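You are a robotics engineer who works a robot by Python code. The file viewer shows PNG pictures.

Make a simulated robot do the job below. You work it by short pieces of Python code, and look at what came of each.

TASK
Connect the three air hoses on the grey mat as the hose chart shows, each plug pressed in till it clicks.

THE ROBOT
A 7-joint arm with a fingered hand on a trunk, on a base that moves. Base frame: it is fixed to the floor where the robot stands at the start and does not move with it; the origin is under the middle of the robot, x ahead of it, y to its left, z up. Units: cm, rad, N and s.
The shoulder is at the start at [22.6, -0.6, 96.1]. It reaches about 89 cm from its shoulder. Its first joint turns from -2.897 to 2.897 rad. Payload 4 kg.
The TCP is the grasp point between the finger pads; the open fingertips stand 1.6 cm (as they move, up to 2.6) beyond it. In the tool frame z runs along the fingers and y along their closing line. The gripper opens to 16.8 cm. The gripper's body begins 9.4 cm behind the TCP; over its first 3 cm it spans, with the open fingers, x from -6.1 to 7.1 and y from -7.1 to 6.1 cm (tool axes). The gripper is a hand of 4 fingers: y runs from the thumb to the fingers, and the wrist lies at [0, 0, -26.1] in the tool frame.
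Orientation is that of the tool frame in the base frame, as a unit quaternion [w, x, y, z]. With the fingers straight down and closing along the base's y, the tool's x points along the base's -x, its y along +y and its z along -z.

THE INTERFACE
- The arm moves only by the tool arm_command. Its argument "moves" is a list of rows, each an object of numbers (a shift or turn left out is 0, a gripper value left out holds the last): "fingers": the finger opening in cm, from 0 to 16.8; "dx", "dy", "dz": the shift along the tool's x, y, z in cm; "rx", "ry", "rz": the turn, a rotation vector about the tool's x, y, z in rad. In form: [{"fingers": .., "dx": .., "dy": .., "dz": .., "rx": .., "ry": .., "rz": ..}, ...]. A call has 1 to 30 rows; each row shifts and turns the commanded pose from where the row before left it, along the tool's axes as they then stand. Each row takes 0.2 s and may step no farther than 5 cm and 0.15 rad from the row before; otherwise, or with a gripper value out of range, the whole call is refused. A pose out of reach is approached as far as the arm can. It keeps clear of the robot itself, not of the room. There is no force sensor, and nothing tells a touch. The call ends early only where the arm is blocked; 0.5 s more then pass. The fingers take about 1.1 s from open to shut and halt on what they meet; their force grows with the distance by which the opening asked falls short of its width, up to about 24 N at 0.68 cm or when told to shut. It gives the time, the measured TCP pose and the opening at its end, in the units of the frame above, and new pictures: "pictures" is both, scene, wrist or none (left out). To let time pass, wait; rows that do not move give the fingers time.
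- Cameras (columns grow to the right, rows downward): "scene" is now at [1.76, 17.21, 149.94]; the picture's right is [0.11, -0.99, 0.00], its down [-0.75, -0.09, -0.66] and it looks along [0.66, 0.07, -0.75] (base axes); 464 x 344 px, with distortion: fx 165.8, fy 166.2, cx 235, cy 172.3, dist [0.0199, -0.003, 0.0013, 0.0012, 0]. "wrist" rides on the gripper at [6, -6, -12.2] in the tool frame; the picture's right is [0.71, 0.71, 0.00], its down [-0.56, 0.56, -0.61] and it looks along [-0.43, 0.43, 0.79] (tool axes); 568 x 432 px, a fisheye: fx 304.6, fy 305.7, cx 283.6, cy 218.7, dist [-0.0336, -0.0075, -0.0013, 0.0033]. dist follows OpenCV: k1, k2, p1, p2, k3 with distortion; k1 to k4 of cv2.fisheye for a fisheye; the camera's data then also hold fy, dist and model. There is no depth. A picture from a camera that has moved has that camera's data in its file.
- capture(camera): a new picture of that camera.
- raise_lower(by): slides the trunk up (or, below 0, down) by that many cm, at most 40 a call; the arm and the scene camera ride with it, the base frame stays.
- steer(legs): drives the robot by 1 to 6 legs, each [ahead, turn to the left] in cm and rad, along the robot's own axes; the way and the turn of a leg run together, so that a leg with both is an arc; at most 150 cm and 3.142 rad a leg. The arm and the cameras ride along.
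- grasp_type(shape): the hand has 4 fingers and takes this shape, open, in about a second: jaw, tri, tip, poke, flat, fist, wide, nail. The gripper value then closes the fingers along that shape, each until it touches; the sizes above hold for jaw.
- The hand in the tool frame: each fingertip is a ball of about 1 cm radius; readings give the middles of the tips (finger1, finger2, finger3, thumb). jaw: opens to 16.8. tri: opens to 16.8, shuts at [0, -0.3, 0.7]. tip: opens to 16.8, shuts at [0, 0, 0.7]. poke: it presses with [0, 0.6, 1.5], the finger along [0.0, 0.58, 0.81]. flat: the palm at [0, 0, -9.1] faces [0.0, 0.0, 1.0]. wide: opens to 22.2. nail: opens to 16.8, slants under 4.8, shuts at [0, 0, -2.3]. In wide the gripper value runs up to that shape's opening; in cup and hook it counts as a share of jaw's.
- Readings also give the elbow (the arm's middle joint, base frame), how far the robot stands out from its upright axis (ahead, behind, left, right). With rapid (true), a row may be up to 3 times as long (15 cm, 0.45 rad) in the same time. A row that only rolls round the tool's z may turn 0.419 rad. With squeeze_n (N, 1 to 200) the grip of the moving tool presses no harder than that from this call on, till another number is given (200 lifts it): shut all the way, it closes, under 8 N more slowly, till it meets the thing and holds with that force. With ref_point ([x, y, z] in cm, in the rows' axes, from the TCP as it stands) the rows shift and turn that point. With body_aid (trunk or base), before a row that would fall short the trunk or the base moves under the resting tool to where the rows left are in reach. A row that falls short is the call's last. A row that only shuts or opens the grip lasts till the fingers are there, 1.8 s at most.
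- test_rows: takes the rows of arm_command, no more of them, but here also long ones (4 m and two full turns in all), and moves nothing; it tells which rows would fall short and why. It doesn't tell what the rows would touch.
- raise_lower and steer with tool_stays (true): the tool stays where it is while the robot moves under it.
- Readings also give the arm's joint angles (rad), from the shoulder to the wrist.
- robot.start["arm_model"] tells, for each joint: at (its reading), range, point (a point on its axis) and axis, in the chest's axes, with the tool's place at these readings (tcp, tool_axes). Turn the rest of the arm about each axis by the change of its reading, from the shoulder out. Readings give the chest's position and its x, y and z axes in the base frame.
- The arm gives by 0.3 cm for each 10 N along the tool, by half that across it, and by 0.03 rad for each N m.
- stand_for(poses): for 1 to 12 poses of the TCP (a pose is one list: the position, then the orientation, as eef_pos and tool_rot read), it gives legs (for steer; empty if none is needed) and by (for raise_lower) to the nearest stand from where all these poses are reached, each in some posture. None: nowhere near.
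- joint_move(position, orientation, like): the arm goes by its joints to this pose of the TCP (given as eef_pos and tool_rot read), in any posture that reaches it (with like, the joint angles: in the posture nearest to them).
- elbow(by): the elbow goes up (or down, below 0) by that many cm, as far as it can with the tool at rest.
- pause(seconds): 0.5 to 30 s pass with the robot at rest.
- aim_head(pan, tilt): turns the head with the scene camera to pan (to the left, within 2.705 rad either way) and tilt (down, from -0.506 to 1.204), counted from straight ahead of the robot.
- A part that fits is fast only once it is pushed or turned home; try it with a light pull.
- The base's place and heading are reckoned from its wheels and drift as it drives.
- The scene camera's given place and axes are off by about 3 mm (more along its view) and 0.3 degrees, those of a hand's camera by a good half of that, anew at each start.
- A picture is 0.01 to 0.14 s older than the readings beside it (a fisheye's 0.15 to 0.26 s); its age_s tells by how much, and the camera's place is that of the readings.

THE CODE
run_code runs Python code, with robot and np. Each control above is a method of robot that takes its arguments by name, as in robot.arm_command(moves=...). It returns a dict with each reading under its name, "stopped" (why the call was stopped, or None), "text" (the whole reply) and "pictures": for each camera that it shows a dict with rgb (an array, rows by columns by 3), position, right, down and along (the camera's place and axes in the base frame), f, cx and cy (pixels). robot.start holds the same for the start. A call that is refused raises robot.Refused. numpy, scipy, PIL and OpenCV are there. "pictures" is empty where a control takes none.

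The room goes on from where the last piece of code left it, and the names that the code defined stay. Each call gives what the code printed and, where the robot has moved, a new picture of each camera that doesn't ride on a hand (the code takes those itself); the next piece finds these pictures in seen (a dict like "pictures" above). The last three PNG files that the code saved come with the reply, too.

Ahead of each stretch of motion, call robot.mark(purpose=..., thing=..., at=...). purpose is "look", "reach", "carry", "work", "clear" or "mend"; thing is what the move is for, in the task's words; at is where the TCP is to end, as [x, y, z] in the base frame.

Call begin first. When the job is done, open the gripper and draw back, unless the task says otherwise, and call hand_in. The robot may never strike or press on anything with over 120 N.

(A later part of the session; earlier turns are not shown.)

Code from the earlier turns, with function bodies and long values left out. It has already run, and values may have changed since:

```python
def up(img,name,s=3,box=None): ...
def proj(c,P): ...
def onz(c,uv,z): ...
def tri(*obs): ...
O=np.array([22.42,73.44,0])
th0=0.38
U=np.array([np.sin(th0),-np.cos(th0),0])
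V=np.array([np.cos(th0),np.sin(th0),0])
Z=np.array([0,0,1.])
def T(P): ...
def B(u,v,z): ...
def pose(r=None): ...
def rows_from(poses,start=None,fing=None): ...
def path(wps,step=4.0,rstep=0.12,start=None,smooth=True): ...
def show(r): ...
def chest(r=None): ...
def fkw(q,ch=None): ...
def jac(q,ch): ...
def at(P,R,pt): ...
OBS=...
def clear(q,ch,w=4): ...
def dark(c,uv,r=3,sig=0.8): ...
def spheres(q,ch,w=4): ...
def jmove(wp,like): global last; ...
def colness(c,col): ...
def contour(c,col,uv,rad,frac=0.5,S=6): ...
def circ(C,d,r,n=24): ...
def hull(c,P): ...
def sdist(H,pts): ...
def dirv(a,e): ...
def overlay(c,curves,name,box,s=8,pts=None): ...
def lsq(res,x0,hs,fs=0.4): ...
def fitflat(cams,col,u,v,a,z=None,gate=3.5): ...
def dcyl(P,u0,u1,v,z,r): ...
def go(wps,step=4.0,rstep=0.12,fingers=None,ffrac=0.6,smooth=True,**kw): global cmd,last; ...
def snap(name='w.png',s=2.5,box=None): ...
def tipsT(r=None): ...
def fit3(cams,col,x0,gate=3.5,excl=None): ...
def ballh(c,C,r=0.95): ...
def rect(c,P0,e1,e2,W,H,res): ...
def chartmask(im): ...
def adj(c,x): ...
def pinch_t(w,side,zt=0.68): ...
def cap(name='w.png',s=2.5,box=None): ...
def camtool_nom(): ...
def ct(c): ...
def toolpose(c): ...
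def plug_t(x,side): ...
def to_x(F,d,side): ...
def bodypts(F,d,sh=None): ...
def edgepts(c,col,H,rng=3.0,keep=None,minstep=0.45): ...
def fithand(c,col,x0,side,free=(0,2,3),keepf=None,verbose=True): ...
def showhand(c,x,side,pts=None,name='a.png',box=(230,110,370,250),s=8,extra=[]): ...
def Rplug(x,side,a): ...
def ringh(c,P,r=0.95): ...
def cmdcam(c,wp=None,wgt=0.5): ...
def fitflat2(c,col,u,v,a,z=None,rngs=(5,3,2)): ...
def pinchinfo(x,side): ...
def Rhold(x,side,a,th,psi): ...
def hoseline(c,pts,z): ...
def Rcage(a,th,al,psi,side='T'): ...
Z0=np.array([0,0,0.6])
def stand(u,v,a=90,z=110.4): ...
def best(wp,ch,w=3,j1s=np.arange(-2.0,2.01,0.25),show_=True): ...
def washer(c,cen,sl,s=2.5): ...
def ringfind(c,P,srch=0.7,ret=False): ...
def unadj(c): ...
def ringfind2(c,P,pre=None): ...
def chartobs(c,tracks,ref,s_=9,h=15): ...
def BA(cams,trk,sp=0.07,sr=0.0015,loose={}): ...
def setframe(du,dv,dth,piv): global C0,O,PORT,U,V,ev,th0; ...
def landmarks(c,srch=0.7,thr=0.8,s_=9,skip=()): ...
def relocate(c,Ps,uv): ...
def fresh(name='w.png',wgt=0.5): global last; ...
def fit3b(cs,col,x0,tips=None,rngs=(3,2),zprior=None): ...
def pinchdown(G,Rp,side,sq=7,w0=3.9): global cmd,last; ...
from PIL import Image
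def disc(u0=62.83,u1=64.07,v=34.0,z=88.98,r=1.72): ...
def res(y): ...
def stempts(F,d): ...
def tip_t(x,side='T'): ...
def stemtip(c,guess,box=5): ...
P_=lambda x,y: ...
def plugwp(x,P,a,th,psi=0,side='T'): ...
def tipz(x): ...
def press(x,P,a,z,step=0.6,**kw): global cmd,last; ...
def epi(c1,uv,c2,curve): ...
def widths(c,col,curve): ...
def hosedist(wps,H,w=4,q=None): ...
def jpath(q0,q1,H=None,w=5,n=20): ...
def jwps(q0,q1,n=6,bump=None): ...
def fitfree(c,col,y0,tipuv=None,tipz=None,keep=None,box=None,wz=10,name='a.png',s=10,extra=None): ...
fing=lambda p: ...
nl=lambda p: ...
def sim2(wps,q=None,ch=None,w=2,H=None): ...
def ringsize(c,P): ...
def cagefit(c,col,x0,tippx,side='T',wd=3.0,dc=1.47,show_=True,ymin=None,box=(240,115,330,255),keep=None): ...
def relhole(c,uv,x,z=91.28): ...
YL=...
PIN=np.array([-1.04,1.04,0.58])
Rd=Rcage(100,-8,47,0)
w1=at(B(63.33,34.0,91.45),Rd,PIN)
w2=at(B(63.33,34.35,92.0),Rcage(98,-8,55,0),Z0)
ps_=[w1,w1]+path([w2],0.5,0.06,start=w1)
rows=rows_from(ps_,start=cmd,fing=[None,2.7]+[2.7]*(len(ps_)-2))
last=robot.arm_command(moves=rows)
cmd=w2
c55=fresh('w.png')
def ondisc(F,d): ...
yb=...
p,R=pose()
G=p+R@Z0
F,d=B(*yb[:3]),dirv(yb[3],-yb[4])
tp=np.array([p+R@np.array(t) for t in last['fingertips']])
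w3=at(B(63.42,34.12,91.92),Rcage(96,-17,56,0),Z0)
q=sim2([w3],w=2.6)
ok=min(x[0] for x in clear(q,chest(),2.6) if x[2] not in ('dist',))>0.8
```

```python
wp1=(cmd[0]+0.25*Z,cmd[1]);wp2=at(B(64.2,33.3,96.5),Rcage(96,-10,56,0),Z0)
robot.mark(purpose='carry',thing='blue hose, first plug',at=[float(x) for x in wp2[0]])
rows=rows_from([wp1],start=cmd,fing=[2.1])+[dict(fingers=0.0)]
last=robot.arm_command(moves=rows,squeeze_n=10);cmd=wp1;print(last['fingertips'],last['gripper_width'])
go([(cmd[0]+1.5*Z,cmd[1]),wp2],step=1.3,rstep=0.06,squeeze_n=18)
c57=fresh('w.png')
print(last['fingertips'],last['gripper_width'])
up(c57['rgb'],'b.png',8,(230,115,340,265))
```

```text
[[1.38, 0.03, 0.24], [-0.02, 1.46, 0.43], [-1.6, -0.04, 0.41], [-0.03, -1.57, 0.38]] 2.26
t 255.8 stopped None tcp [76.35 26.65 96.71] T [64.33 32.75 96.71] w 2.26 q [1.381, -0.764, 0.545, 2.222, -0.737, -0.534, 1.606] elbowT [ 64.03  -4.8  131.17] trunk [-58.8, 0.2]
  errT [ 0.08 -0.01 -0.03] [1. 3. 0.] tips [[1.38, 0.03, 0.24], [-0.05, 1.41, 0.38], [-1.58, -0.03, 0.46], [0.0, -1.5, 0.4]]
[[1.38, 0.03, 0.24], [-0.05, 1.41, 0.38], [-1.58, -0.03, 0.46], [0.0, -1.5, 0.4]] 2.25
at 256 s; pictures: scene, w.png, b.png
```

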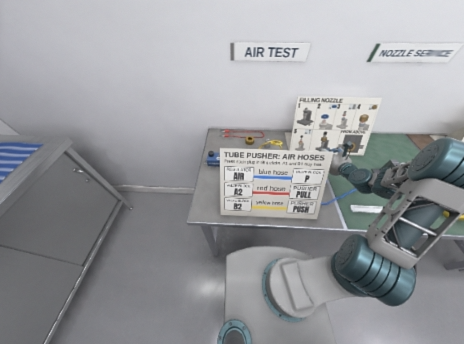

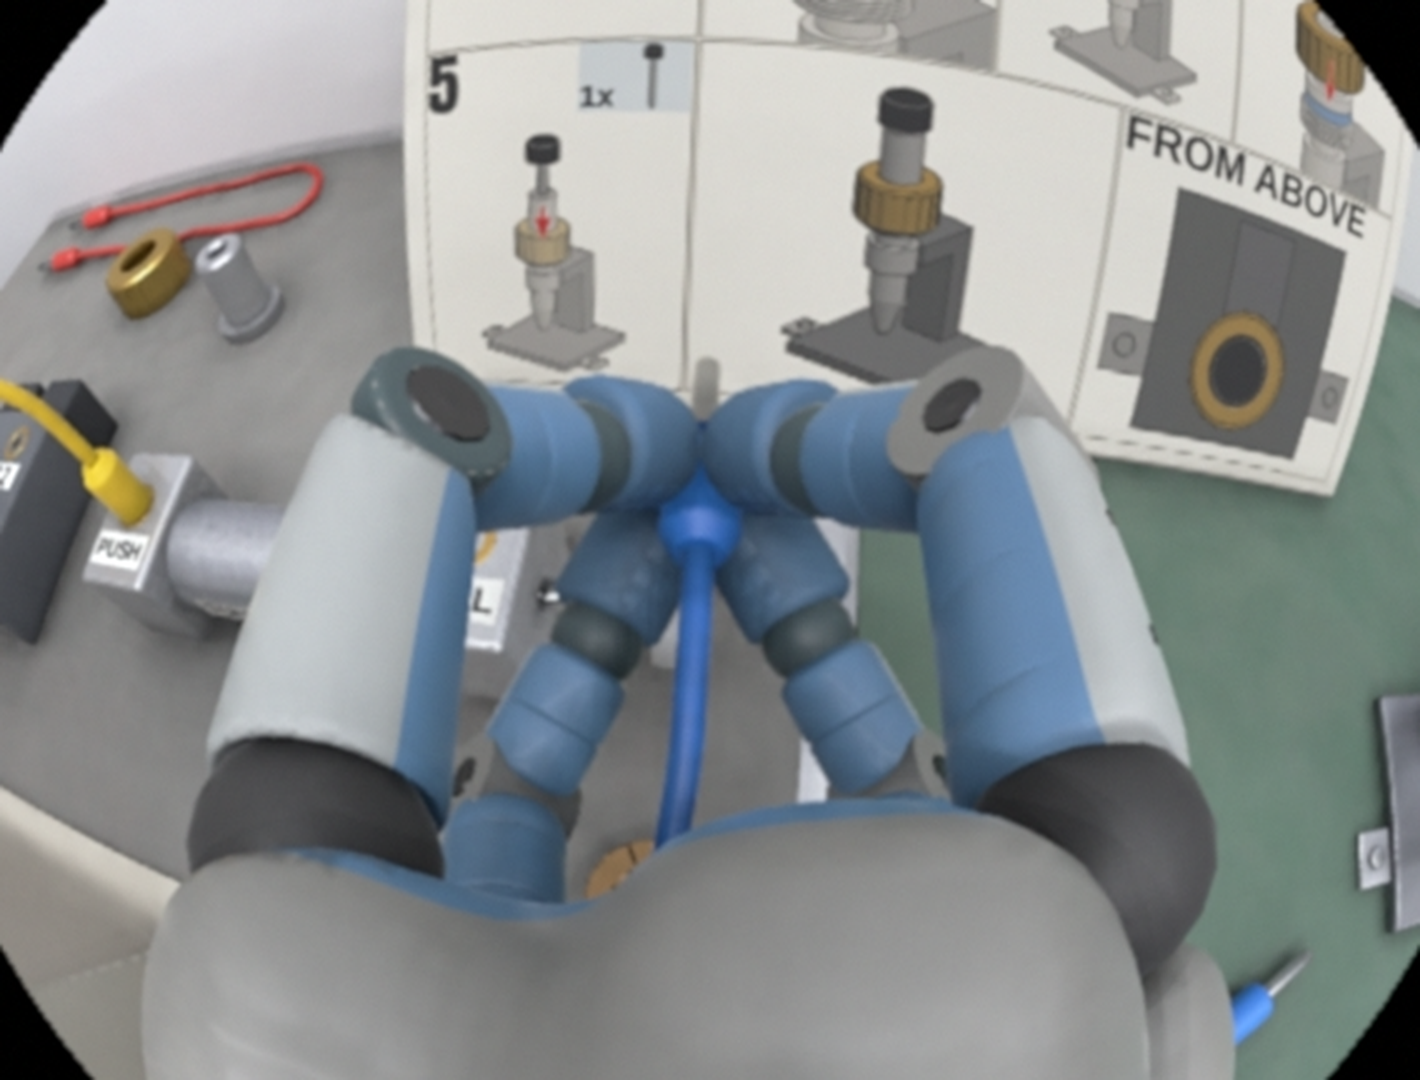

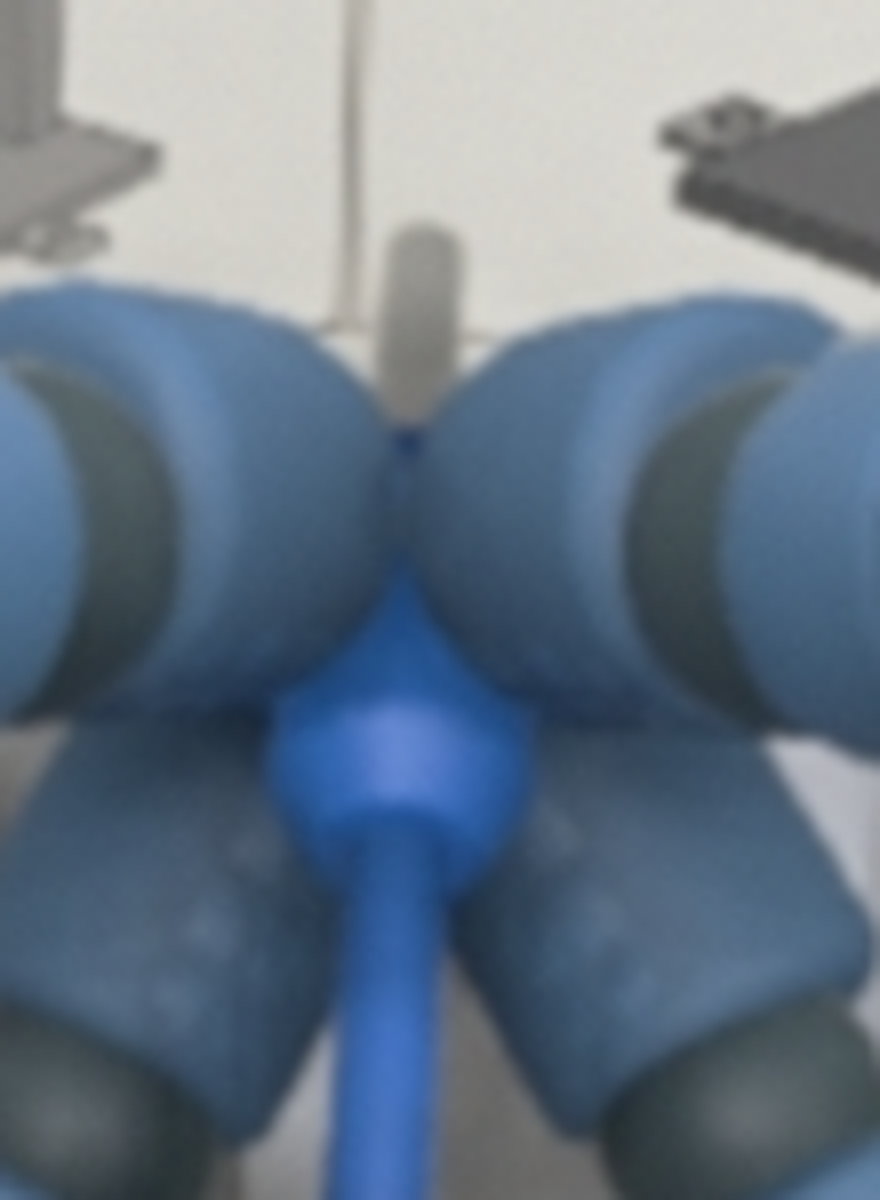

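```python
x57=np.array([0.3,0.05,2.1,78,1.0])
up_=[at(B(72,30,106),Rcage(88,0,56,0),Z0),at(B(74,30,125),Rcage(80,0,62,0),Z0),at(B(70,32,150),Rcage(80,0,70,0),Z0)]
over=[at(B(40,38,153),Rcage(98,0,70,0),Z0),at(B(10,36,150),Rcage(118,0,70,0),Z0),at(B(6,36,125),Rcage(118,20,70,0),Z0),at(B(8,36,108),Rcage(118,50,75,0),Z0),plugwp(x57,B(11.6,34.35,93.8),120,90)]
q=sim2(up_+over,H=[YL])
print(T(seen['scene']['position']),T(fkw(q,chest())[2][2]))
```

```text
[ 72.   29.5 106.3] q [ 1.36 -0.63  0.14  2.13 -0.53  0.01  1.96] err 0.00 marg 0.33 sv 9.1 dq 0.08 [(4.4, 'pusher', 'dist'), (4.5, 'chart1', 'neck'), (7.1, 'washer', 'prox')]
[ 73.9  29.5 125.3] q [ 1.31 -0.58 -0.11  1.79 -0.49  0.4   2.3 ] err 0.01 marg 0.45 sv 9.2 dq 0.05 [(8.5, 'chart1', 'palm'), (16.2, 'hose', 'prox'), (16.3, 'pusher', 'dist')]
[ 69.9  31.4 150.2] q [ 1.3  -0.7   0.21  0.59 -0.66  1.01  2.81] err 2.15 marg 0.03 sv 0.0 dq 0.36 [(15.9, 'chart1', 'prox'), (16.1, 'table', 'link1'), (24.2, 'hose', 'prox')]
[ 40.1  37.4 153.2] q [ 0.49 -0.61  0.15  0.43  0.08  1.32  2.28] err 2.07 marg 0.08 sv 0.4 dq 0.12 [(9.8, 'table', 'link1'), (11.8, 'chart1', 'link1'), (25.5, 'hose', 'upper')]
[ 10.3  35.5 150.2] q [-0.29 -0.23  0.1   0.66  0.17  1.15  2.22] err 0.44 marg 0.01 sv 0.9 dq 0.09 [(9.1, 'table', 'link1'), (10.4, 'chart1', 'link1'), (23.6, 'hose', 'J3')]
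[  6.2  35.6 125.4] q [-0.25 -0.4  -0.05  1.56  0.22  0.76  2.34] err 0.01 marg 0.38 sv 3.8 dq 0.12 [(9.4, 'table', 'link1'), (11.1, 'chart1', 'link1'), (24.6, 'hose', 'J3')]
[  8.1  35.8 108.5] q [-0.2  -0.36  0.25  1.54  0.08  0.92  2.4 ] err 0.01 marg 0.61 sv 9.1 dq 0.04 [(8.7, 'chart1', 'palm'), (9.3, 'table', 'link1'), (15.3, 'reg', 'dist')]
[11.5 34.5 98.8] q [-0.24 -0.22  0.94  0.72 -0.04  1.7   2.29] err 0.02 marg 0.31 sv 1.0 dq 0.13 [(5.9, 'chart1', 'J4'), (6.1, 'reg', 'dist'), (8.8, 'valve', 'dist')]
[ 22.46 -27.5  155.83] [ 33.94  -6.44 110.31]
at 256 s; pictures: none, as the robot has not moved
```

```python
up_=[at(B(72,30,106),Rcage(88,0,56,0),Z0),at(B(74,29,120),Rcage(80,0,64,0),Z0),at(B(72,29,134),Rcage(80,0,85,0),Z0)]
q=sim2(up_,H=[YL])
robot.mark(purpose='carry',thing='blue hose, plug to regulator AIR',at=[float(x) for x in up_[-1][0]])
go(up_,step=3.5,rstep=0.1,squeeze_n=20)
c58=fresh('w.png')
s=robot.capture(camera='scene')['pictures']['scene'];s58=s
up(s['rgb'],'s.png',5,(220,20,464,260))
```

```text
[ 72.   29.5 106.3] q [ 1.36 -0.63  0.14  2.13 -0.53  0.01  1.96] err 0.00 marg 0.33 sv 9.1 dq 0.08 [(4.4, 'pusher', 'dist'), (4.5, 'chart1', 'neck'), (7.1, 'washer', 'prox')]
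[ 73.9  28.5 120.3] q [ 1.35 -0.61 -0.13  2.01 -0.47  0.18  2.2 ] err 0.01 marg 0.44 sv 10.4 dq 0.04 [(8.5, 'chart1', 'palm'), (16.2, 'hose', 'prox'), (16.2, 'pusher', 'dist')]
[ 71.9  28.4 134.1] q [ 1.36 -0.63 -0.27  1.98 -0.52 -0.03  2.29] err 0.01 marg 0.55 sv 9.9 dq 0.03 [(12.2, 'chart1', 'prox'), (17.2, 'table', 'link1'), (20.9, 'hose', 'prox')]
t 259.3 stopped None tcp [ 75.29  17.82 134.  ] T [ 72.11  28.43 134.  ] w 2.28 q [1.375, -0.658, -0.258, 1.967, -0.503, -0.031, 2.285] elbowT [ 52.65 -21.11 136.71] trunk [-58.8, 0.2]
  errT [ 0.21  0.02 -0.05] [-3.  2.  2.] tips [[1.27, -0.05, 0.22], [0.0, 1.36, 0.28], [-1.58, -0.03, 0.46], [0.0, -1.5, 0.4]]
at 261 s; pictures: scene, w.png, s.png
```

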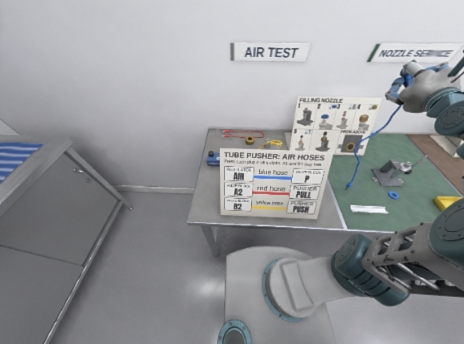

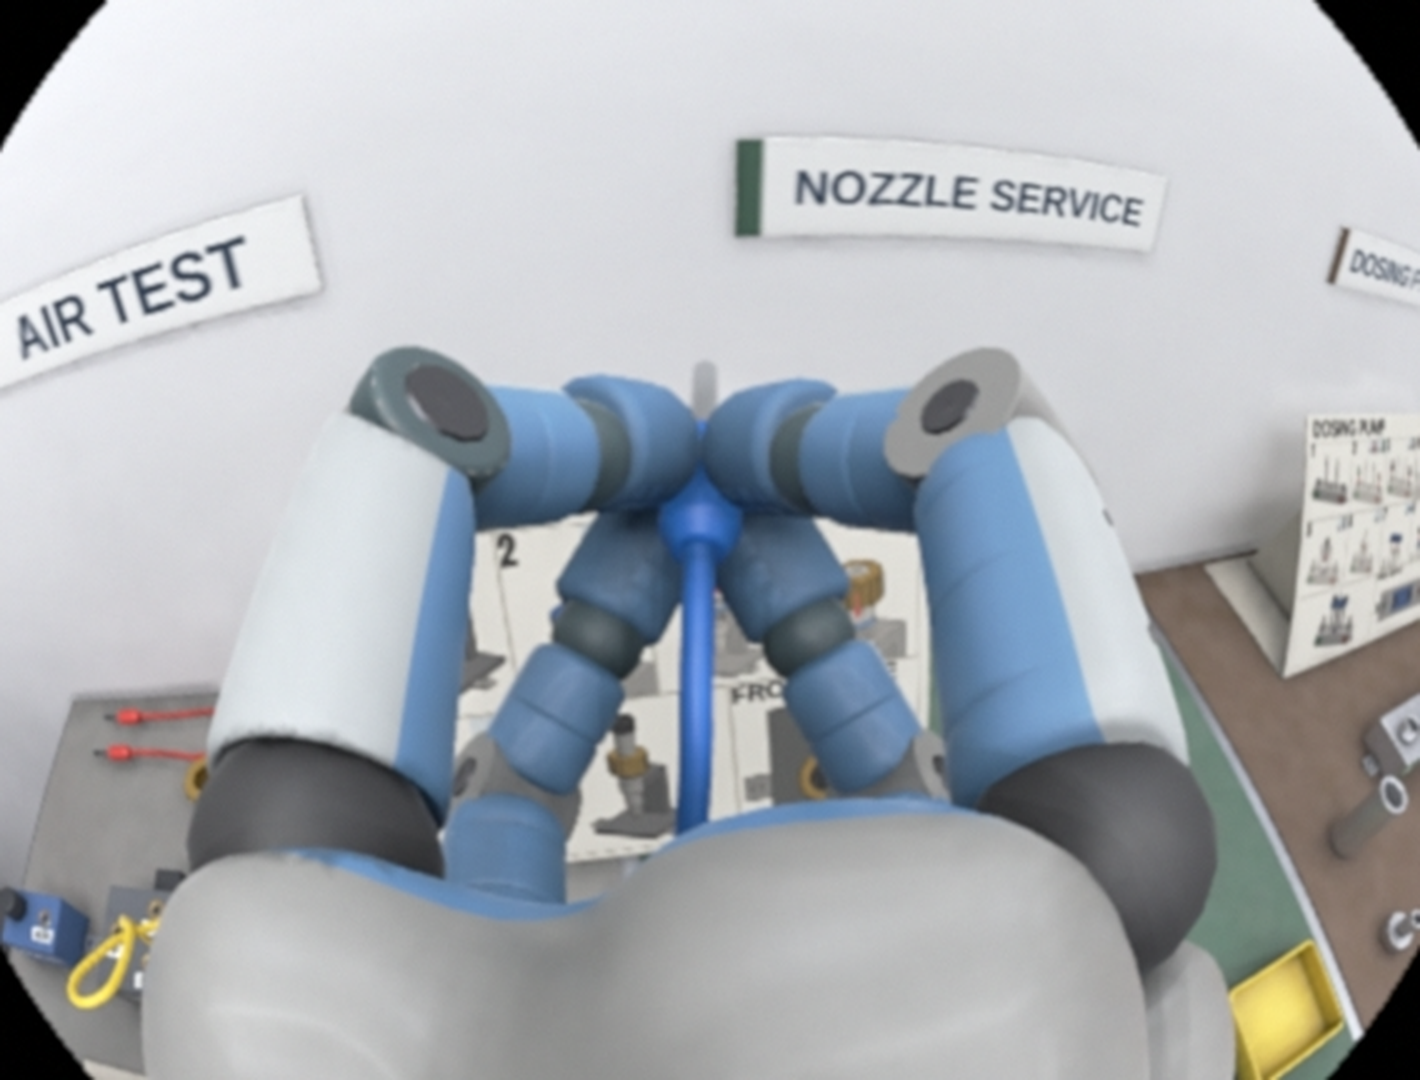

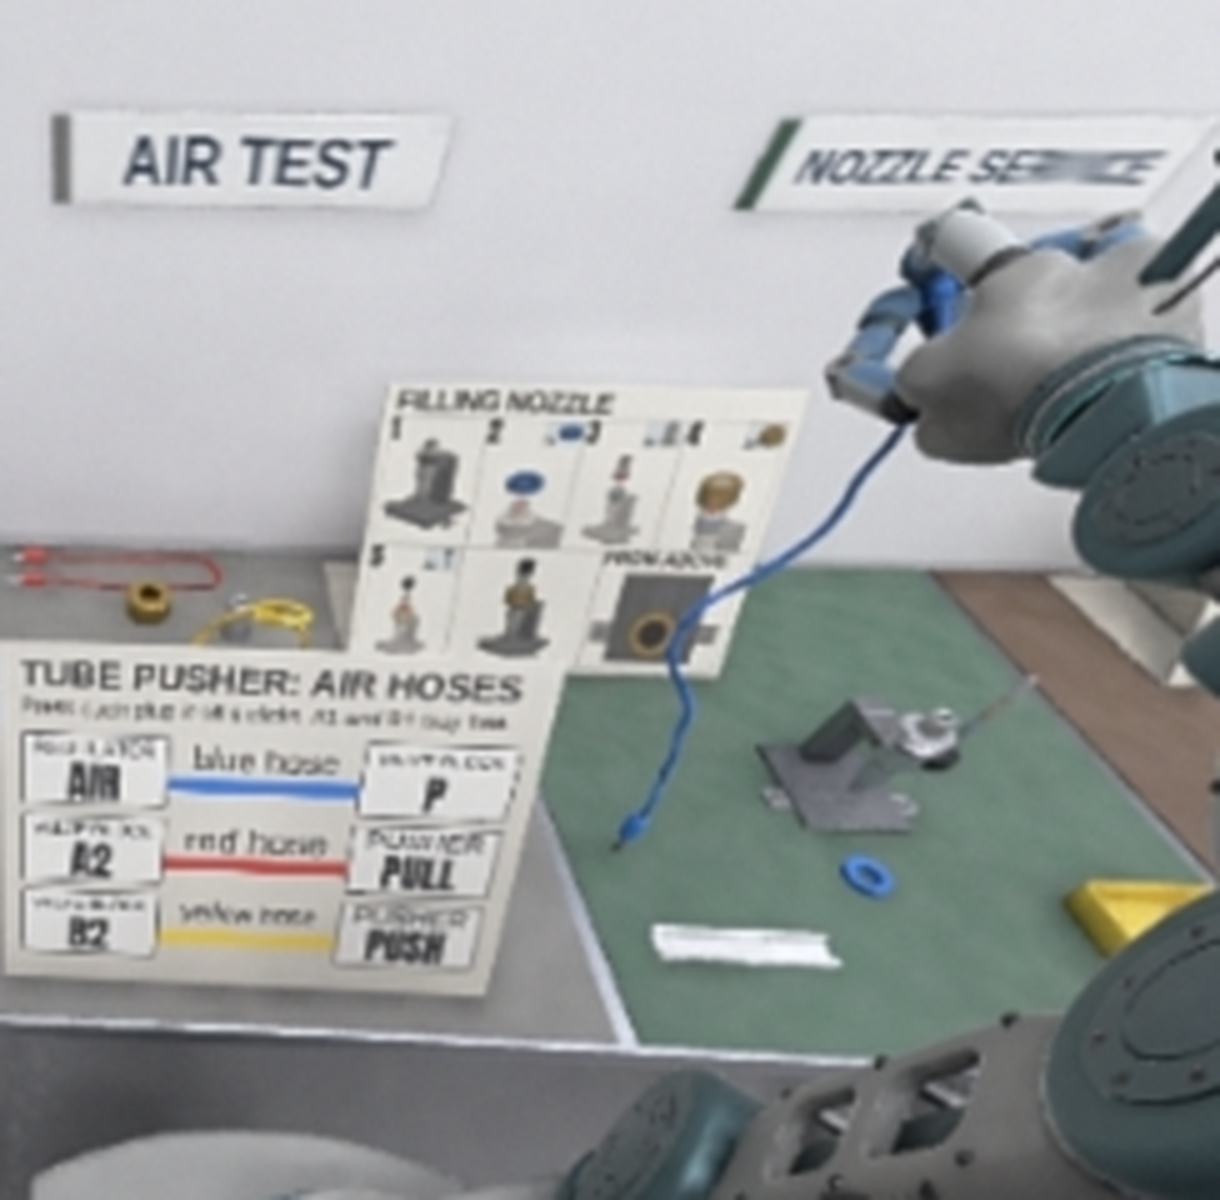

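```python
import inspect
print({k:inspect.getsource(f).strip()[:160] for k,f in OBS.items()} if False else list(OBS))
print(T(onz(s58,np.array([343.0,189.5]),86.6)),T(onz(s58,np.array([343.0,189.5]),88)))
x57=np.array([0.3,0.0,2.1,79,0.0])
def cond(o,ch): return np.linalg.svd(jac(o[4],ch)[2])[1][-1]
def rep(name,wp,ch):
    o=best(wp,ch,show_=False,j1s=np.arange(-1.5,2.01,0.25))
    o=[k for k in o if k[2][0]>1.5]
    if not o: print('  ',name,'none');return
    k=max(o,key=lambda k:min(cond(k,ch),8)+min(k[1],0.5)*8);print('  ',name,'n',len(o),k[4],'marg %.2f sv %.1f'%(k[1],cond(k,ch)),k[2])
for st in [(-34,-10,70),(-28,6,70)]:
    ch=stand(*st);print(st)
    for a in (30,60,100): rep('P %d'%a,plugwp(x57,B(22.4,34.5,92),a,90),ch)
    rep('hang',at(B(-3.5,28,68),Rcage(225,90,60,0),Z0),ch)
    for a in (180,225): rep('AIR %d'%a,plugwp(x57,B(11.6,34.4,92),a,90),ch)
    rep('red pinch',at(B(13,56,87.5),Rcage(180,0,10,0),Z0),ch)
    rep('red edge',at(B(-7,50,83),Rcage(190,40,45,0),Z0),ch)
    for a in (60,180): rep('A2 %d'%a,plugwp(x57,B(31.2,37.1,92),a,90),ch)
for st in [(-25,16,70),(-25,28,90),(-25,25,10)]:
    ch=stand(*st);print(st)
    for a in (180,200): rep('PULL %d'%a,plugwp(x57,B(57.3,34.4,93),a,90),ch)
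```

```text
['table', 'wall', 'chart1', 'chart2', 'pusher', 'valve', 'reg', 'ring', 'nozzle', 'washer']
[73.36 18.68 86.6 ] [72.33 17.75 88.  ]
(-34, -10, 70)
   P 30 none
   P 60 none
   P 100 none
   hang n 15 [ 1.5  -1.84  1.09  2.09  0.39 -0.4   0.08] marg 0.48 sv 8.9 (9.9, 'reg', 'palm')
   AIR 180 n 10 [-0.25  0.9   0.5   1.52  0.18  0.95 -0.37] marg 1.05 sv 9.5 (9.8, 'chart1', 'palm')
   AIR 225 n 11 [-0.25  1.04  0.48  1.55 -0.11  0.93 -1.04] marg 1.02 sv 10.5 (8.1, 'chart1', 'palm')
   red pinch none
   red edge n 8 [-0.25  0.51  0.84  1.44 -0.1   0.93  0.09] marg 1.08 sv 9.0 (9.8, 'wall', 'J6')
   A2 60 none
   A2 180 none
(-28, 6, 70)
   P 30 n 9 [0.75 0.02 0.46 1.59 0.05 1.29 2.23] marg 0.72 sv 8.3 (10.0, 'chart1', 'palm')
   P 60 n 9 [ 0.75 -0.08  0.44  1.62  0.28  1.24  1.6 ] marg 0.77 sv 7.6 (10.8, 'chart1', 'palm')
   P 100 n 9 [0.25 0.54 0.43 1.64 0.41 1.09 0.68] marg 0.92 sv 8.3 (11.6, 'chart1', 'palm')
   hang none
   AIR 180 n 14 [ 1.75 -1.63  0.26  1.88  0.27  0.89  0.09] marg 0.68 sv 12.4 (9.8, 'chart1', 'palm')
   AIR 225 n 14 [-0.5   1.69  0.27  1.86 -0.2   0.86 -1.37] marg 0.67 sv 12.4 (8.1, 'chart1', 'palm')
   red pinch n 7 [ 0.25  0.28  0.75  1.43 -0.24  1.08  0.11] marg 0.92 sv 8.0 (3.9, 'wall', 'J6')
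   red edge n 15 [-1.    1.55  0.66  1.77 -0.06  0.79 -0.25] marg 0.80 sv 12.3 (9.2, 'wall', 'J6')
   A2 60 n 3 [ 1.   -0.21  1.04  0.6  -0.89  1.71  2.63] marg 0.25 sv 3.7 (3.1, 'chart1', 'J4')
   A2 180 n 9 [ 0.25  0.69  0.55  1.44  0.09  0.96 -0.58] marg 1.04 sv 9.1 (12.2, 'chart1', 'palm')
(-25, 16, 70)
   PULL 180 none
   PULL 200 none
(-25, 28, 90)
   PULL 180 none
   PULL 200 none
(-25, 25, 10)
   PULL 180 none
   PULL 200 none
at 261 s; pictures: none, as the robot has not moved
```

```python
print(T(chest()[0]),np.degrees(np.arctan2(chest()[1][:,0]@V,chest()[1][:,0]@U)))
trav=[at(B(76,20,140),Rcage(62,-8,80,0),Z0),at(B(77,7,141.5),Rcage(40,-10,80,0),Z0)]
q=sim2(trav)
ch2=stand(-29,6,90)
p_,R_=fkw(q,ch2)[:2];print('at L',T(p_))
OBS['wall2']=OBS['wall']
down=[at(B(0,43,128),Rcage(30,10,80,0),Z0),at(B(2,42,112),Rcage(20,40,80,0),Z0),at(B(13,38,104),Rcage(15,70,80,0),Z0),plugwp(x57,B(22.4,34.5,93.8),15,90),plugwp(x57,B(22.4,34.5,87.5),15,90)]
del OBS['wall2']
q2=sim2(down,q=q,ch=ch2,H=[YL])
for v_ in (34,40,45): rep('hang %d'%v_,at(B(-3.5,v_,68),Rcage(225,90,60,0),Z0),ch2)
rep('red pinch',at(B(13,56,87.5),Rcage(180,0,10,0),Z0),ch2)
```

```text
[ 38.78 -28.38 110.34] 92.14396412167969
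[ 75.7  19.5 140. ] q [ 1.31 -0.61 -0.58  2.04 -0.17  0.14  2.37] err 0.02 marg 0.52 sv 8.3 dq 0.06 [(16.7, 'table', 'link1'), (19.7, 'chart1', 'link1'), (33.2, 'chart2', 'dist')]
[ 76.5   6.6 141.5] q [ 1.   -0.33 -1.    2.19  0.26  0.37  2.26] err 0.00 marg 0.38 sv 7.1 dq 0.07 [(13.2, 'table', 'link1'), (15.9, 'chart1', 'link1'), (34.5, 'washer', 'link1')]
at L [ 10.04  39.56 141.56]
[ -0.5  42.7 128.2] q [ 0.09  0.46 -1.05  2.36  0.56  0.57  2.21] err 0.00 marg 0.20 sv 7.2 dq 0.11 [(15.2, 'table', 'link1'), (17.0, 'reg', 'link1'), (20.4, 'wall', 'prox')]
[  1.6  41.9 112.5] q [ 0.25  0.4  -0.74  2.43  0.5   0.77  2.45] err 0.02 marg 0.13 sv 7.2 dq 0.04 [(18.9, 'reg', 'dist'), (19.4, 'wall', 'prox'), (20.7, 'chart1', 'prox')]
[ 12.9  38.  104.6] q [ 0.76  0.33 -0.1   2.03  0.07  1.04  2.5 ] err 0.00 marg 0.15 sv 8.9 dq 0.09 [(12.0, 'reg', 'dist'), (12.7, 'chart1', 'prox'), (13.7, 'valve', 'dist')]
[22.5 34.5 98.8] q [ 0.98  0.27  0.55  1.37 -0.07  1.41  2.48] err 0.00 marg 0.50 sv 5.0 dq 0.12 [(1.7, 'hose', 'prox'), (6.4, 'valve', 'dist'), (8.8, 'reg', 'dist')]
[22.5 34.5 92.5] q [ 0.98  0.27  0.63  1.47 -0.04  1.23  2.45] err 0.01 marg 0.53 sv 5.6 dq 0.05 [(0.1, 'valve', 'dist'), (1.4, 'hose', 'prox'), (5.2, 'reg', 'dist')]
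   hang 34 n 7 [-0.25  2.18  1.13  2.33 -0.54 -0.48 -2.15] marg 0.17 sv 7.7 (7.4, 'reg', 'palm')
   hang 40 n 10 [ 2.   -2.09  1.09  2.16  0.44 -0.43  0.21] marg 0.27 sv 8.4 (7.3, 'reg', 'palm')
   hang 45 n 14 [ 1.75 -1.88  1.1   2.13  0.44 -0.38  0.24] marg 0.44 sv 8.9 (7.5, 'reg', 'palm')
   red pinch n 6 [ 0.75  0.13  0.81  1.32 -0.26  1.13  0.14] marg 0.87 sv 7.0 (4.0, 'wall', 'J6')
at 261 s; pictures: none, as the robot has not moved
```

```python
robot.mark(purpose='carry',thing='blue hose, plug to valve P',at=[float(x) for x in trav[-1][0]])
go(trav,step=3.0,rstep=0.1)
ch0=chest();loc=(ch0[1].T@(cmd[0]-ch0[0]),ch0[1].T@cmd[1])
chL=stand(-30,-32,90);robot.mark(purpose='carry',thing='blue hose, plug to valve P',at=[float(x) for x in chL[0]+chL[1]@loc[0]])
last=robot.steer(legs=[[-6,-1.608],[-65,0],[0,1.571]]);show(last);print(last['robot x, y, heading'],T(chest()[0]))
s59=last['pictures']['scene'];up(s59['rgb'],'s.png',3)
```

```text
t 263.6 stopped None tcp [ 56.94   5.53 141.71] T [ 76.55   6.79 141.71] w 2.28 q [0.991, -0.347, -0.998, 2.189, 0.286, 0.367, 2.253] elbowT [ 40.21 -29.29 127.73] trunk [-58.8, 0.2]
  errT [0.01 0.18 0.21] [ 0. -3. -1.] tips [[1.43, 0.01, 0.26], [0.01, 1.38, 0.38], [-1.58, -0.03, 0.46], [0.0, -1.5, 0.4]]
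t 275.9 stopped None tcp [ 27.26  71.17 141.57] T [  4.56   4.12 141.57] w 2.37 q [0.991, -0.347, -0.997, 2.187, 0.286, 0.365, 2.251] elbowT [-30.53 -33.15 127.88] trunk [-58.8, 0.2]
[-20.29, 91.76, 0.447] [-32.43 -32.24 110.4 ]
at 276 s; pictures: scene, s.png
```

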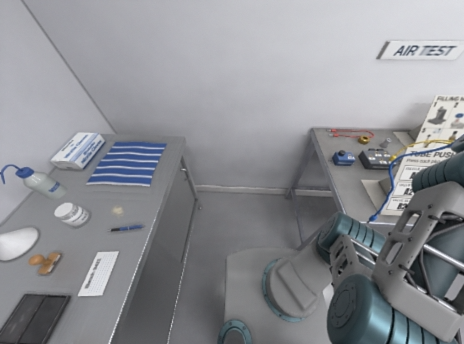

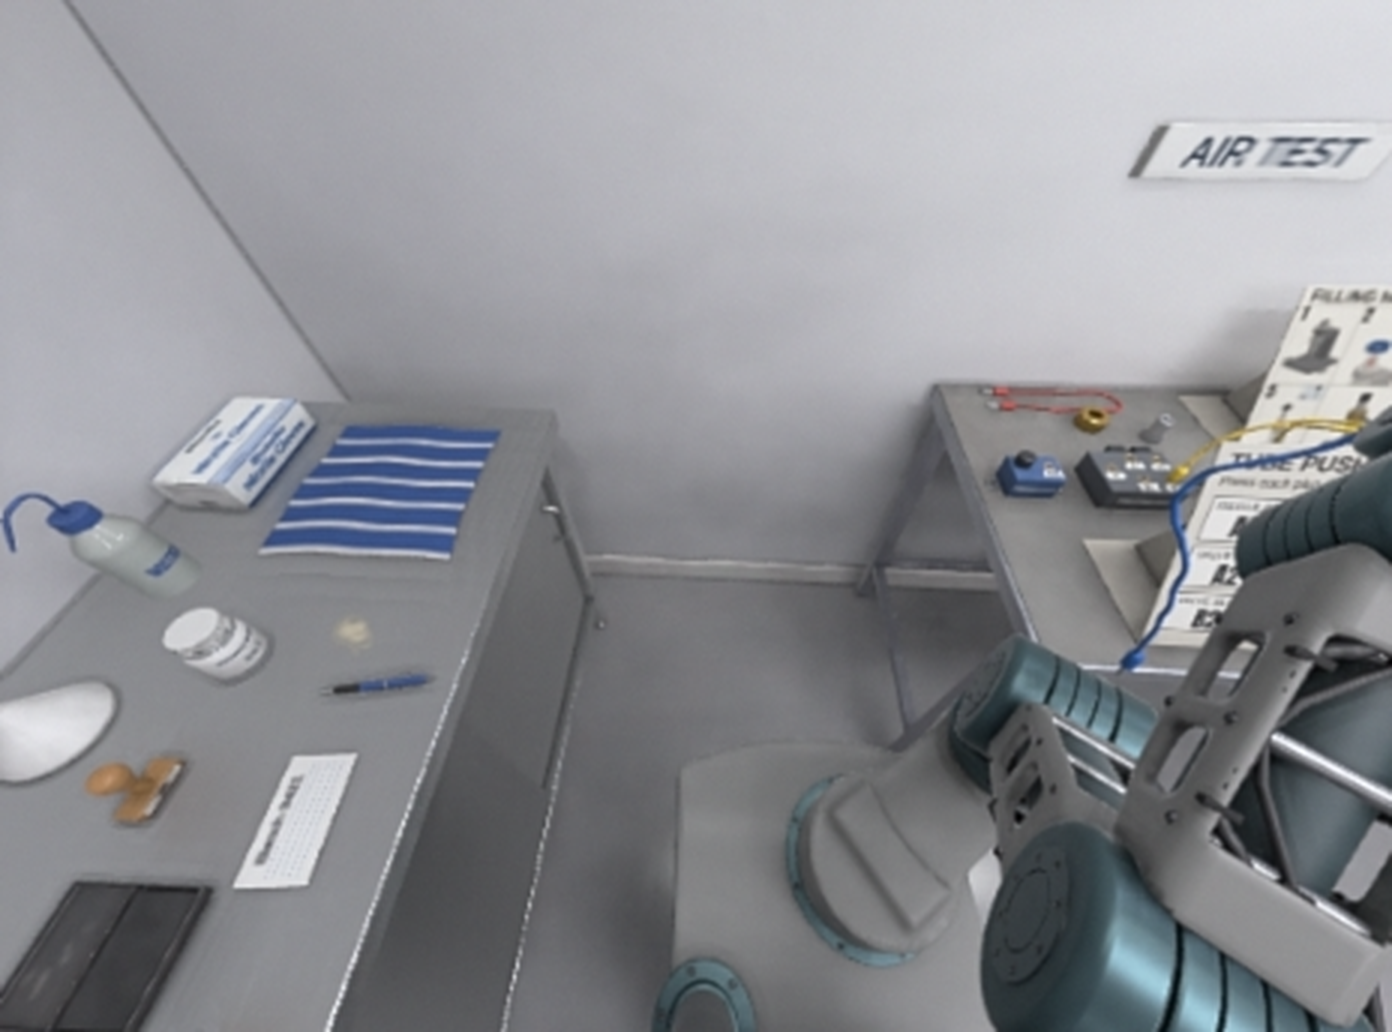

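```python
W=Image.new('RGB',(1400,1000))
W.paste(Image.fromarray(s58['rgb']).crop((180,120,280,230)).resize((700,770),Image.LANCZOS),(0,0))
W.paste(Image.fromarray(s59['rgb']).crop((300,120,400,230)).resize((700,770),Image.LANCZOS),(700,0))
from PIL import ImageDraw
d_=ImageDraw.Draw(W)
FT=[(0,0,86.25),(0,65,86.25),(28.5,51,89),(13,56,87.2),(13,61,87.2),(14,4.5,86.5),(11.6,34.35,91.3),(22.4,34.5,91.3),(38.9,48.5,91.4)]
for c_,x0_,ox in ((s58,180,0),(s59,300,700)):
    for f_ in FT:
        x_,y_=proj(c_,B(*f_));x_=(x_-x0_+.5)*7+ox;y_=(y_-120+.5)*7;d_.line([x_-6,y_,x_+6,y_],fill=(255,0,255));d_.line([x_,y_-6,x_,y_+6],fill=(255,0,255))
W.crop((0,0,1400,770)).save('a.png')
```

```text
at 276 s; pictures: a.png
```

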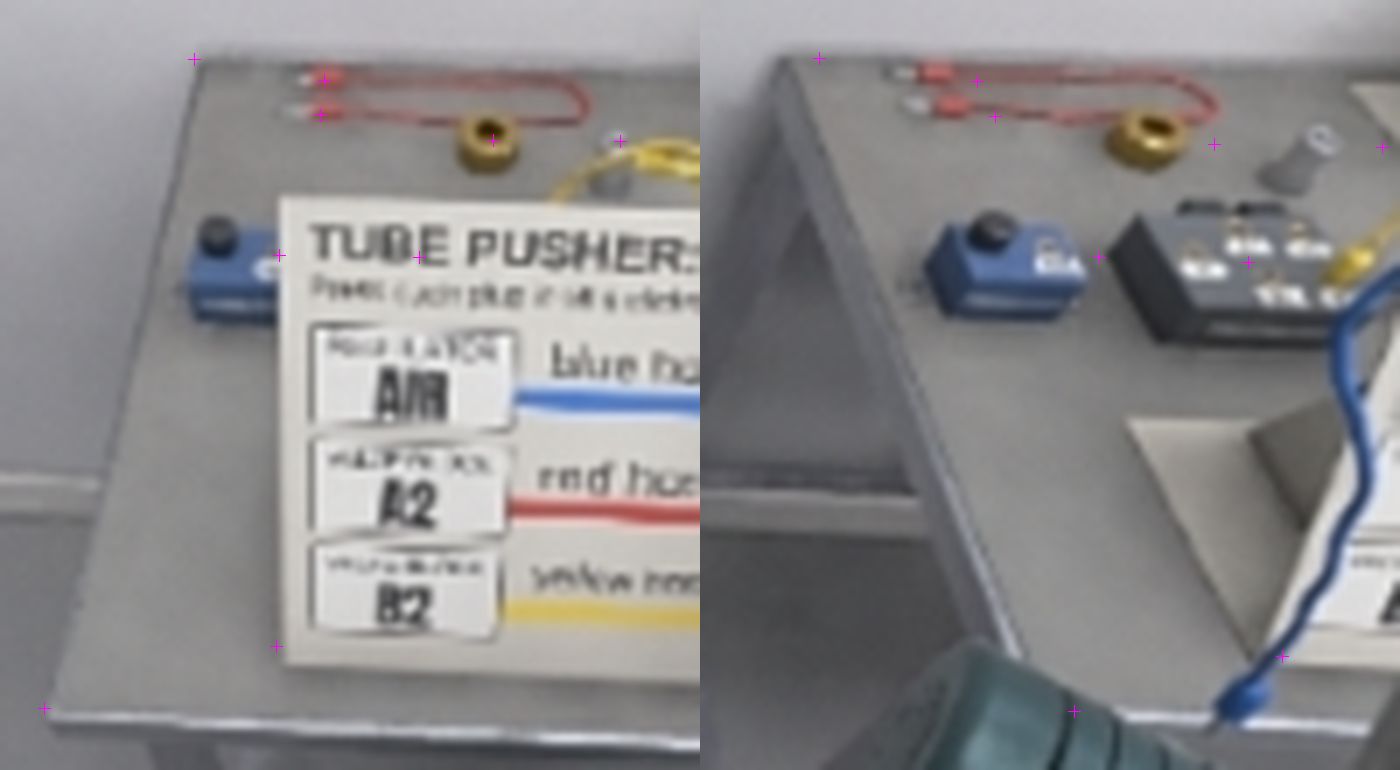

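```python
A_=lambda x,y:np.array([180+x/7-.5,120+y/7-.5]);B_=lambda x,y:np.array([300+(x-700)/7-.5,120+y/7-.5])
prs=[((203,63),(783,60),86.25),((325,112),(952,105),87.25),((328,76),(935,73),87.25),((491,130),(1157,127),90),((614,138),(1322,138),91.4),((217,231),(993,228),93.5),((286,662),(1258,661),86.5)]
Ps=np.array([T(onz(s58,A_(*a),z)) for a,b,z in prs]);print(Ps)
uv=np.array([B_(*b) for a,b,z in prs])
FR0=(O.copy(),U.copy(),V.copy(),th0)
relocate(s59,Ps,uv)
c_,C_=chest();print('base',T(c_),np.degrees(np.arctan2(C_[:,0]@V,C_[:,0]@U)),'tcp',T(pose()[0]))
print(T(onz(s59,B_(1196,251),91.3)),T(onz(s59,B_(1049,250),91.3)))
for z in (88,91,94,97): print(z,T(onz(s59,B_(1212,730),z)))
print('leg foot',T(onz(s59,np.array([864/3,594/3]),0)),'crossbar',T(onz(s59,np.array([910/3,720/3]),15)),T(onz(s59,np.array([878/3,572/3]),15)),'bench',T(onz(s59,np.array([553/3,412/3]),86)),T(onz(s59,np.array([330/3,1030/3]),86)))
```

```text
[[ 0.91 64.42 86.25]
 [13.35 56.4  87.25]
 [13.25 61.61 87.25]
 [28.22 51.19 90.  ]
 [38.38 48.88 91.4 ]
 [ 7.03 34.59 93.5 ]
 [14.72  3.47 86.5 ]]
shift [-3.76  0.47] turn 0.0259 res 0.6079260982223105 7
base [-30.69 -31.52 110.4 ] 92.11828925675725 tcp [  7.23   3.88 141.57]
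[22.56 34.9  91.3 ] [11.64 34.59 91.3 ]
88 [ 8.86 -1.67 88.  ]
91 [ 6.39 -2.94 91.  ]
94 [ 3.93 -4.22 94.  ]
97 [ 1.46 -5.49 97.  ]
leg foot [ 5.9  60.13  0.  ] crossbar [ 6.93 12.98 15.  ] [ 6.75 59.91 15.  ] bench [-82.89  52.11  86.  ] [-83.34 -40.18  86.  ]
at 276 s; pictures: none, as the robot has not moved
```

```python
chL=stand(-32.5,10,101);robot.mark(purpose='carry',thing='blue hose, plug to valve P',at=[float(x) for x in chL[0]+chL[1]@loc[0]])
last=robot.steer(legs=[[33.5,0],[8,0.15]]);show(last)
last=robot.aim_head(pan=-1.25,tilt=0.95);s60=last['pictures']['scene'];up(s60['rgb'],'s.png',3)
c_,C_=chest();print('base',T(c_),np.degrees(np.arctan2(C_[:,0]@V,C_[:,0]@U)),'tcp',T(pose()[0]),T(s60['position']))
```

```text
t 279.7 stopped None tcp [ 67.41  97.18 141.57] T [ -0.46  51.09 141.57] w 2.37 q [0.99, -0.347, -0.997, 2.187, 0.286, 0.365, 2.251] elbowT [-30.88  10.02 127.67] trunk [-58.8, 0.2]
base [-32.79  10.8  110.41] 100.50647017679574 tcp [ -0.47  51.1  141.57] [-41.37   5.4  155.55]
at 282 s; pictures: scene, s.png
```

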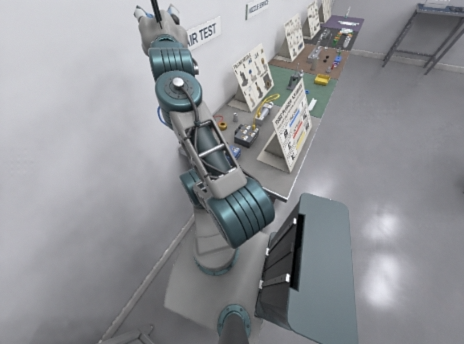

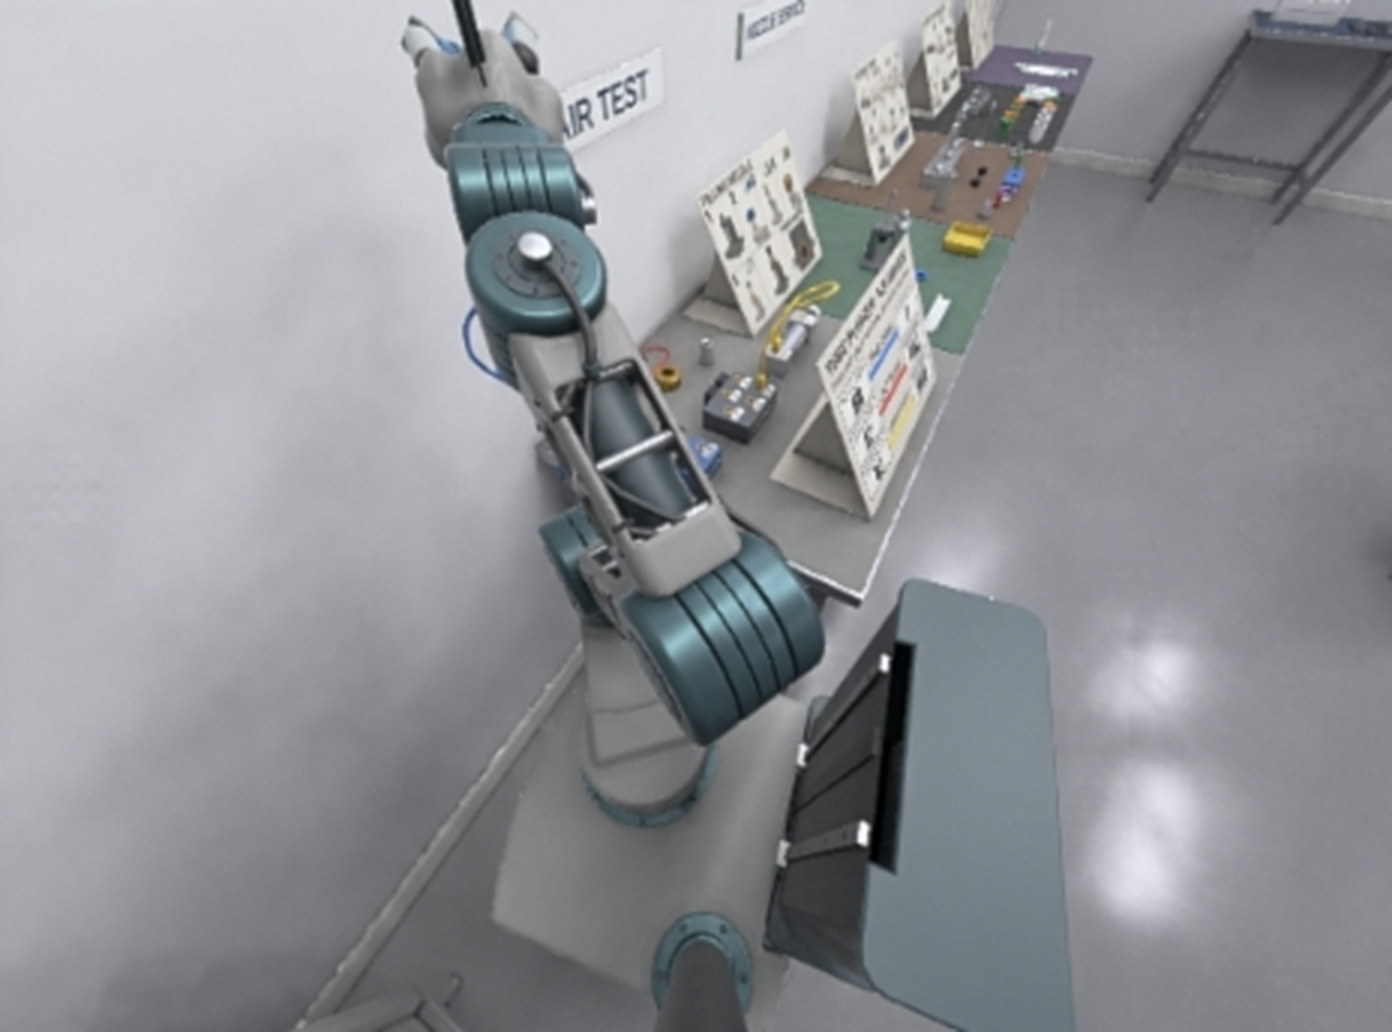

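```python
def marks(c,FT,box,s=7,name='a.png'):
    W=Image.fromarray(c['rgb']).crop(box);W=W.resize((W.width*s,W.height*s),Image.LANCZOS);d_=ImageDraw.Draw(W)
    for f_ in FT:
        x_,y_=proj(c,B(*f_));x_=(x_-box[0]+.5)*s;y_=(y_-box[1]+.5)*s;d_.line([x_-6,y_,x_+6,y_],fill=(255,0,255));d_.line([x_,y_-6,x_,y_+6],fill=(255,0,255))
    W.save(name)
FT=[(0.5,-0.5,86.25),(28.3,51.1,90),(38.6,48.7,91.4),(14.4,4,86.5),(11.6,34.35,91.3),(22.4,34.5,91.3),(26.8,32.1,91.3),(26.8,37.1,91.3),(31.2,37.1,91.3),(31.2,32.1,91.3),(57.3,34.4,91.3),(51.4,43.2,86.5)]
marks(s60,FT,(170,70,330,215),8)
```

```text
at 282 s; pictures: a.png
```

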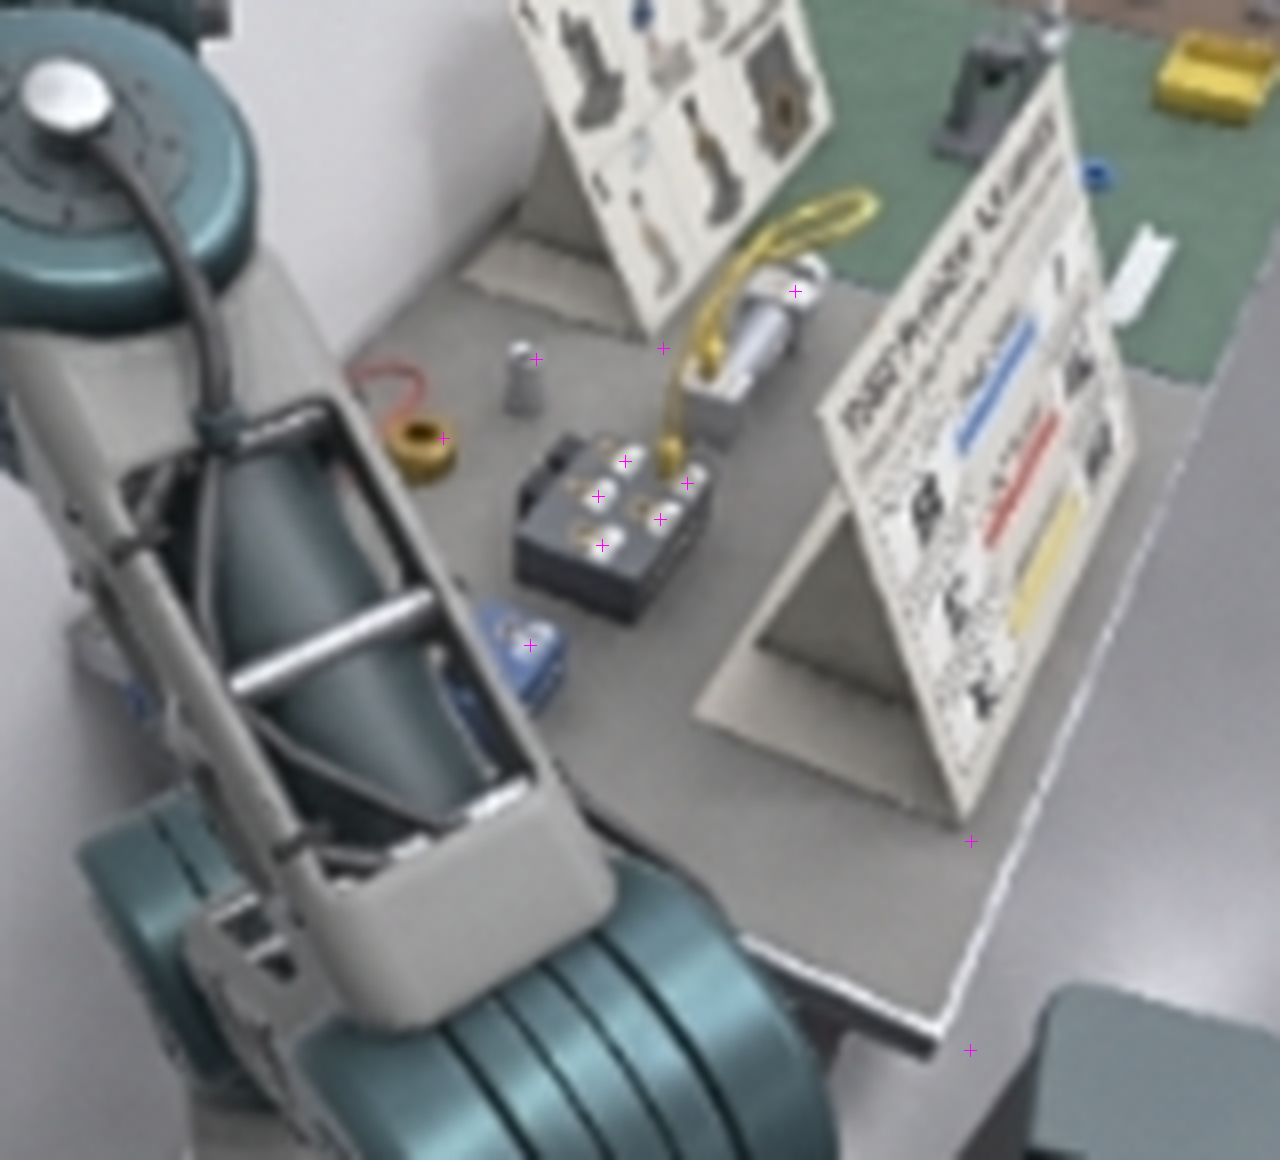

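```python
C_=lambda x,y:np.array([170+x/8-.5,70+y/8-.5])
Ps=np.array([(28.3,51.1,90),(38.6,48.7,91.4),(11.6,34.35,91.3),(22.4,34.5,91.3),(26.8,32.1,91.3),(26.8,37.1,91.3),(31.2,37.1,91.3),(51.4,43.2,86.5),(0,0,86.25),(14,4.5,86.5)])
uv=np.array([C_(421,431),C_(521,349),C_(511,634),C_(583,537),C_(641,510),C_(580,489),C_(607,453),C_(649,340),C_(940,1034),C_(962,826)])
relocate(s60,Ps,uv)
c_,Cc=chest();print('base',T(c_),np.degrees(np.arctan2(Cc[:,0]@V,Cc[:,0]@U)),'tcp',T(pose()[0]))
cmd=pose();print('hand az',np.degrees(np.arctan2(cmd[1][:,2]@V,cmd[1][:,2]@U)))
for z in (93,96,99): print(z,T(onz(s60,C_(140,705),z)))
print('yellow loop end',epi(s60,C_(876,205),s59,[(415,141),(440,141.5),(455,143)]),T(tri((s60,C_(876,205)),(s58,np.array([220+310/5,20+625/5])))[0]))
for uv_ in [(495,917),(520,810),(810,710)]: print('plate',T(onz(s60,np.array(uv_)/3,106)))
```

```text
shift [0.31 1.56] turn 0.0110 res 0.5971594301064683 10
base [-33.35   9.88 110.41] 99.87432694593555 tcp [ -0.59  49.82 141.57]
hand az 47.67150093746962
93 [-5.99 51.08 93.  ]
96 [-7.72 48.85 96.  ]
99 [-9.45 46.61 99.  ]
yellow loop end (np.float64(2.4), array([ 39.92,  23.57, 109.28])) [ 43.54  24.17 107.24]
plate [-51.73  17.76 106.  ]
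plate [-45.38  20.79 106.  ]
plate [-25.88   1.89 106.  ]
at 282 s; pictures: none, as the robot has not moved
```

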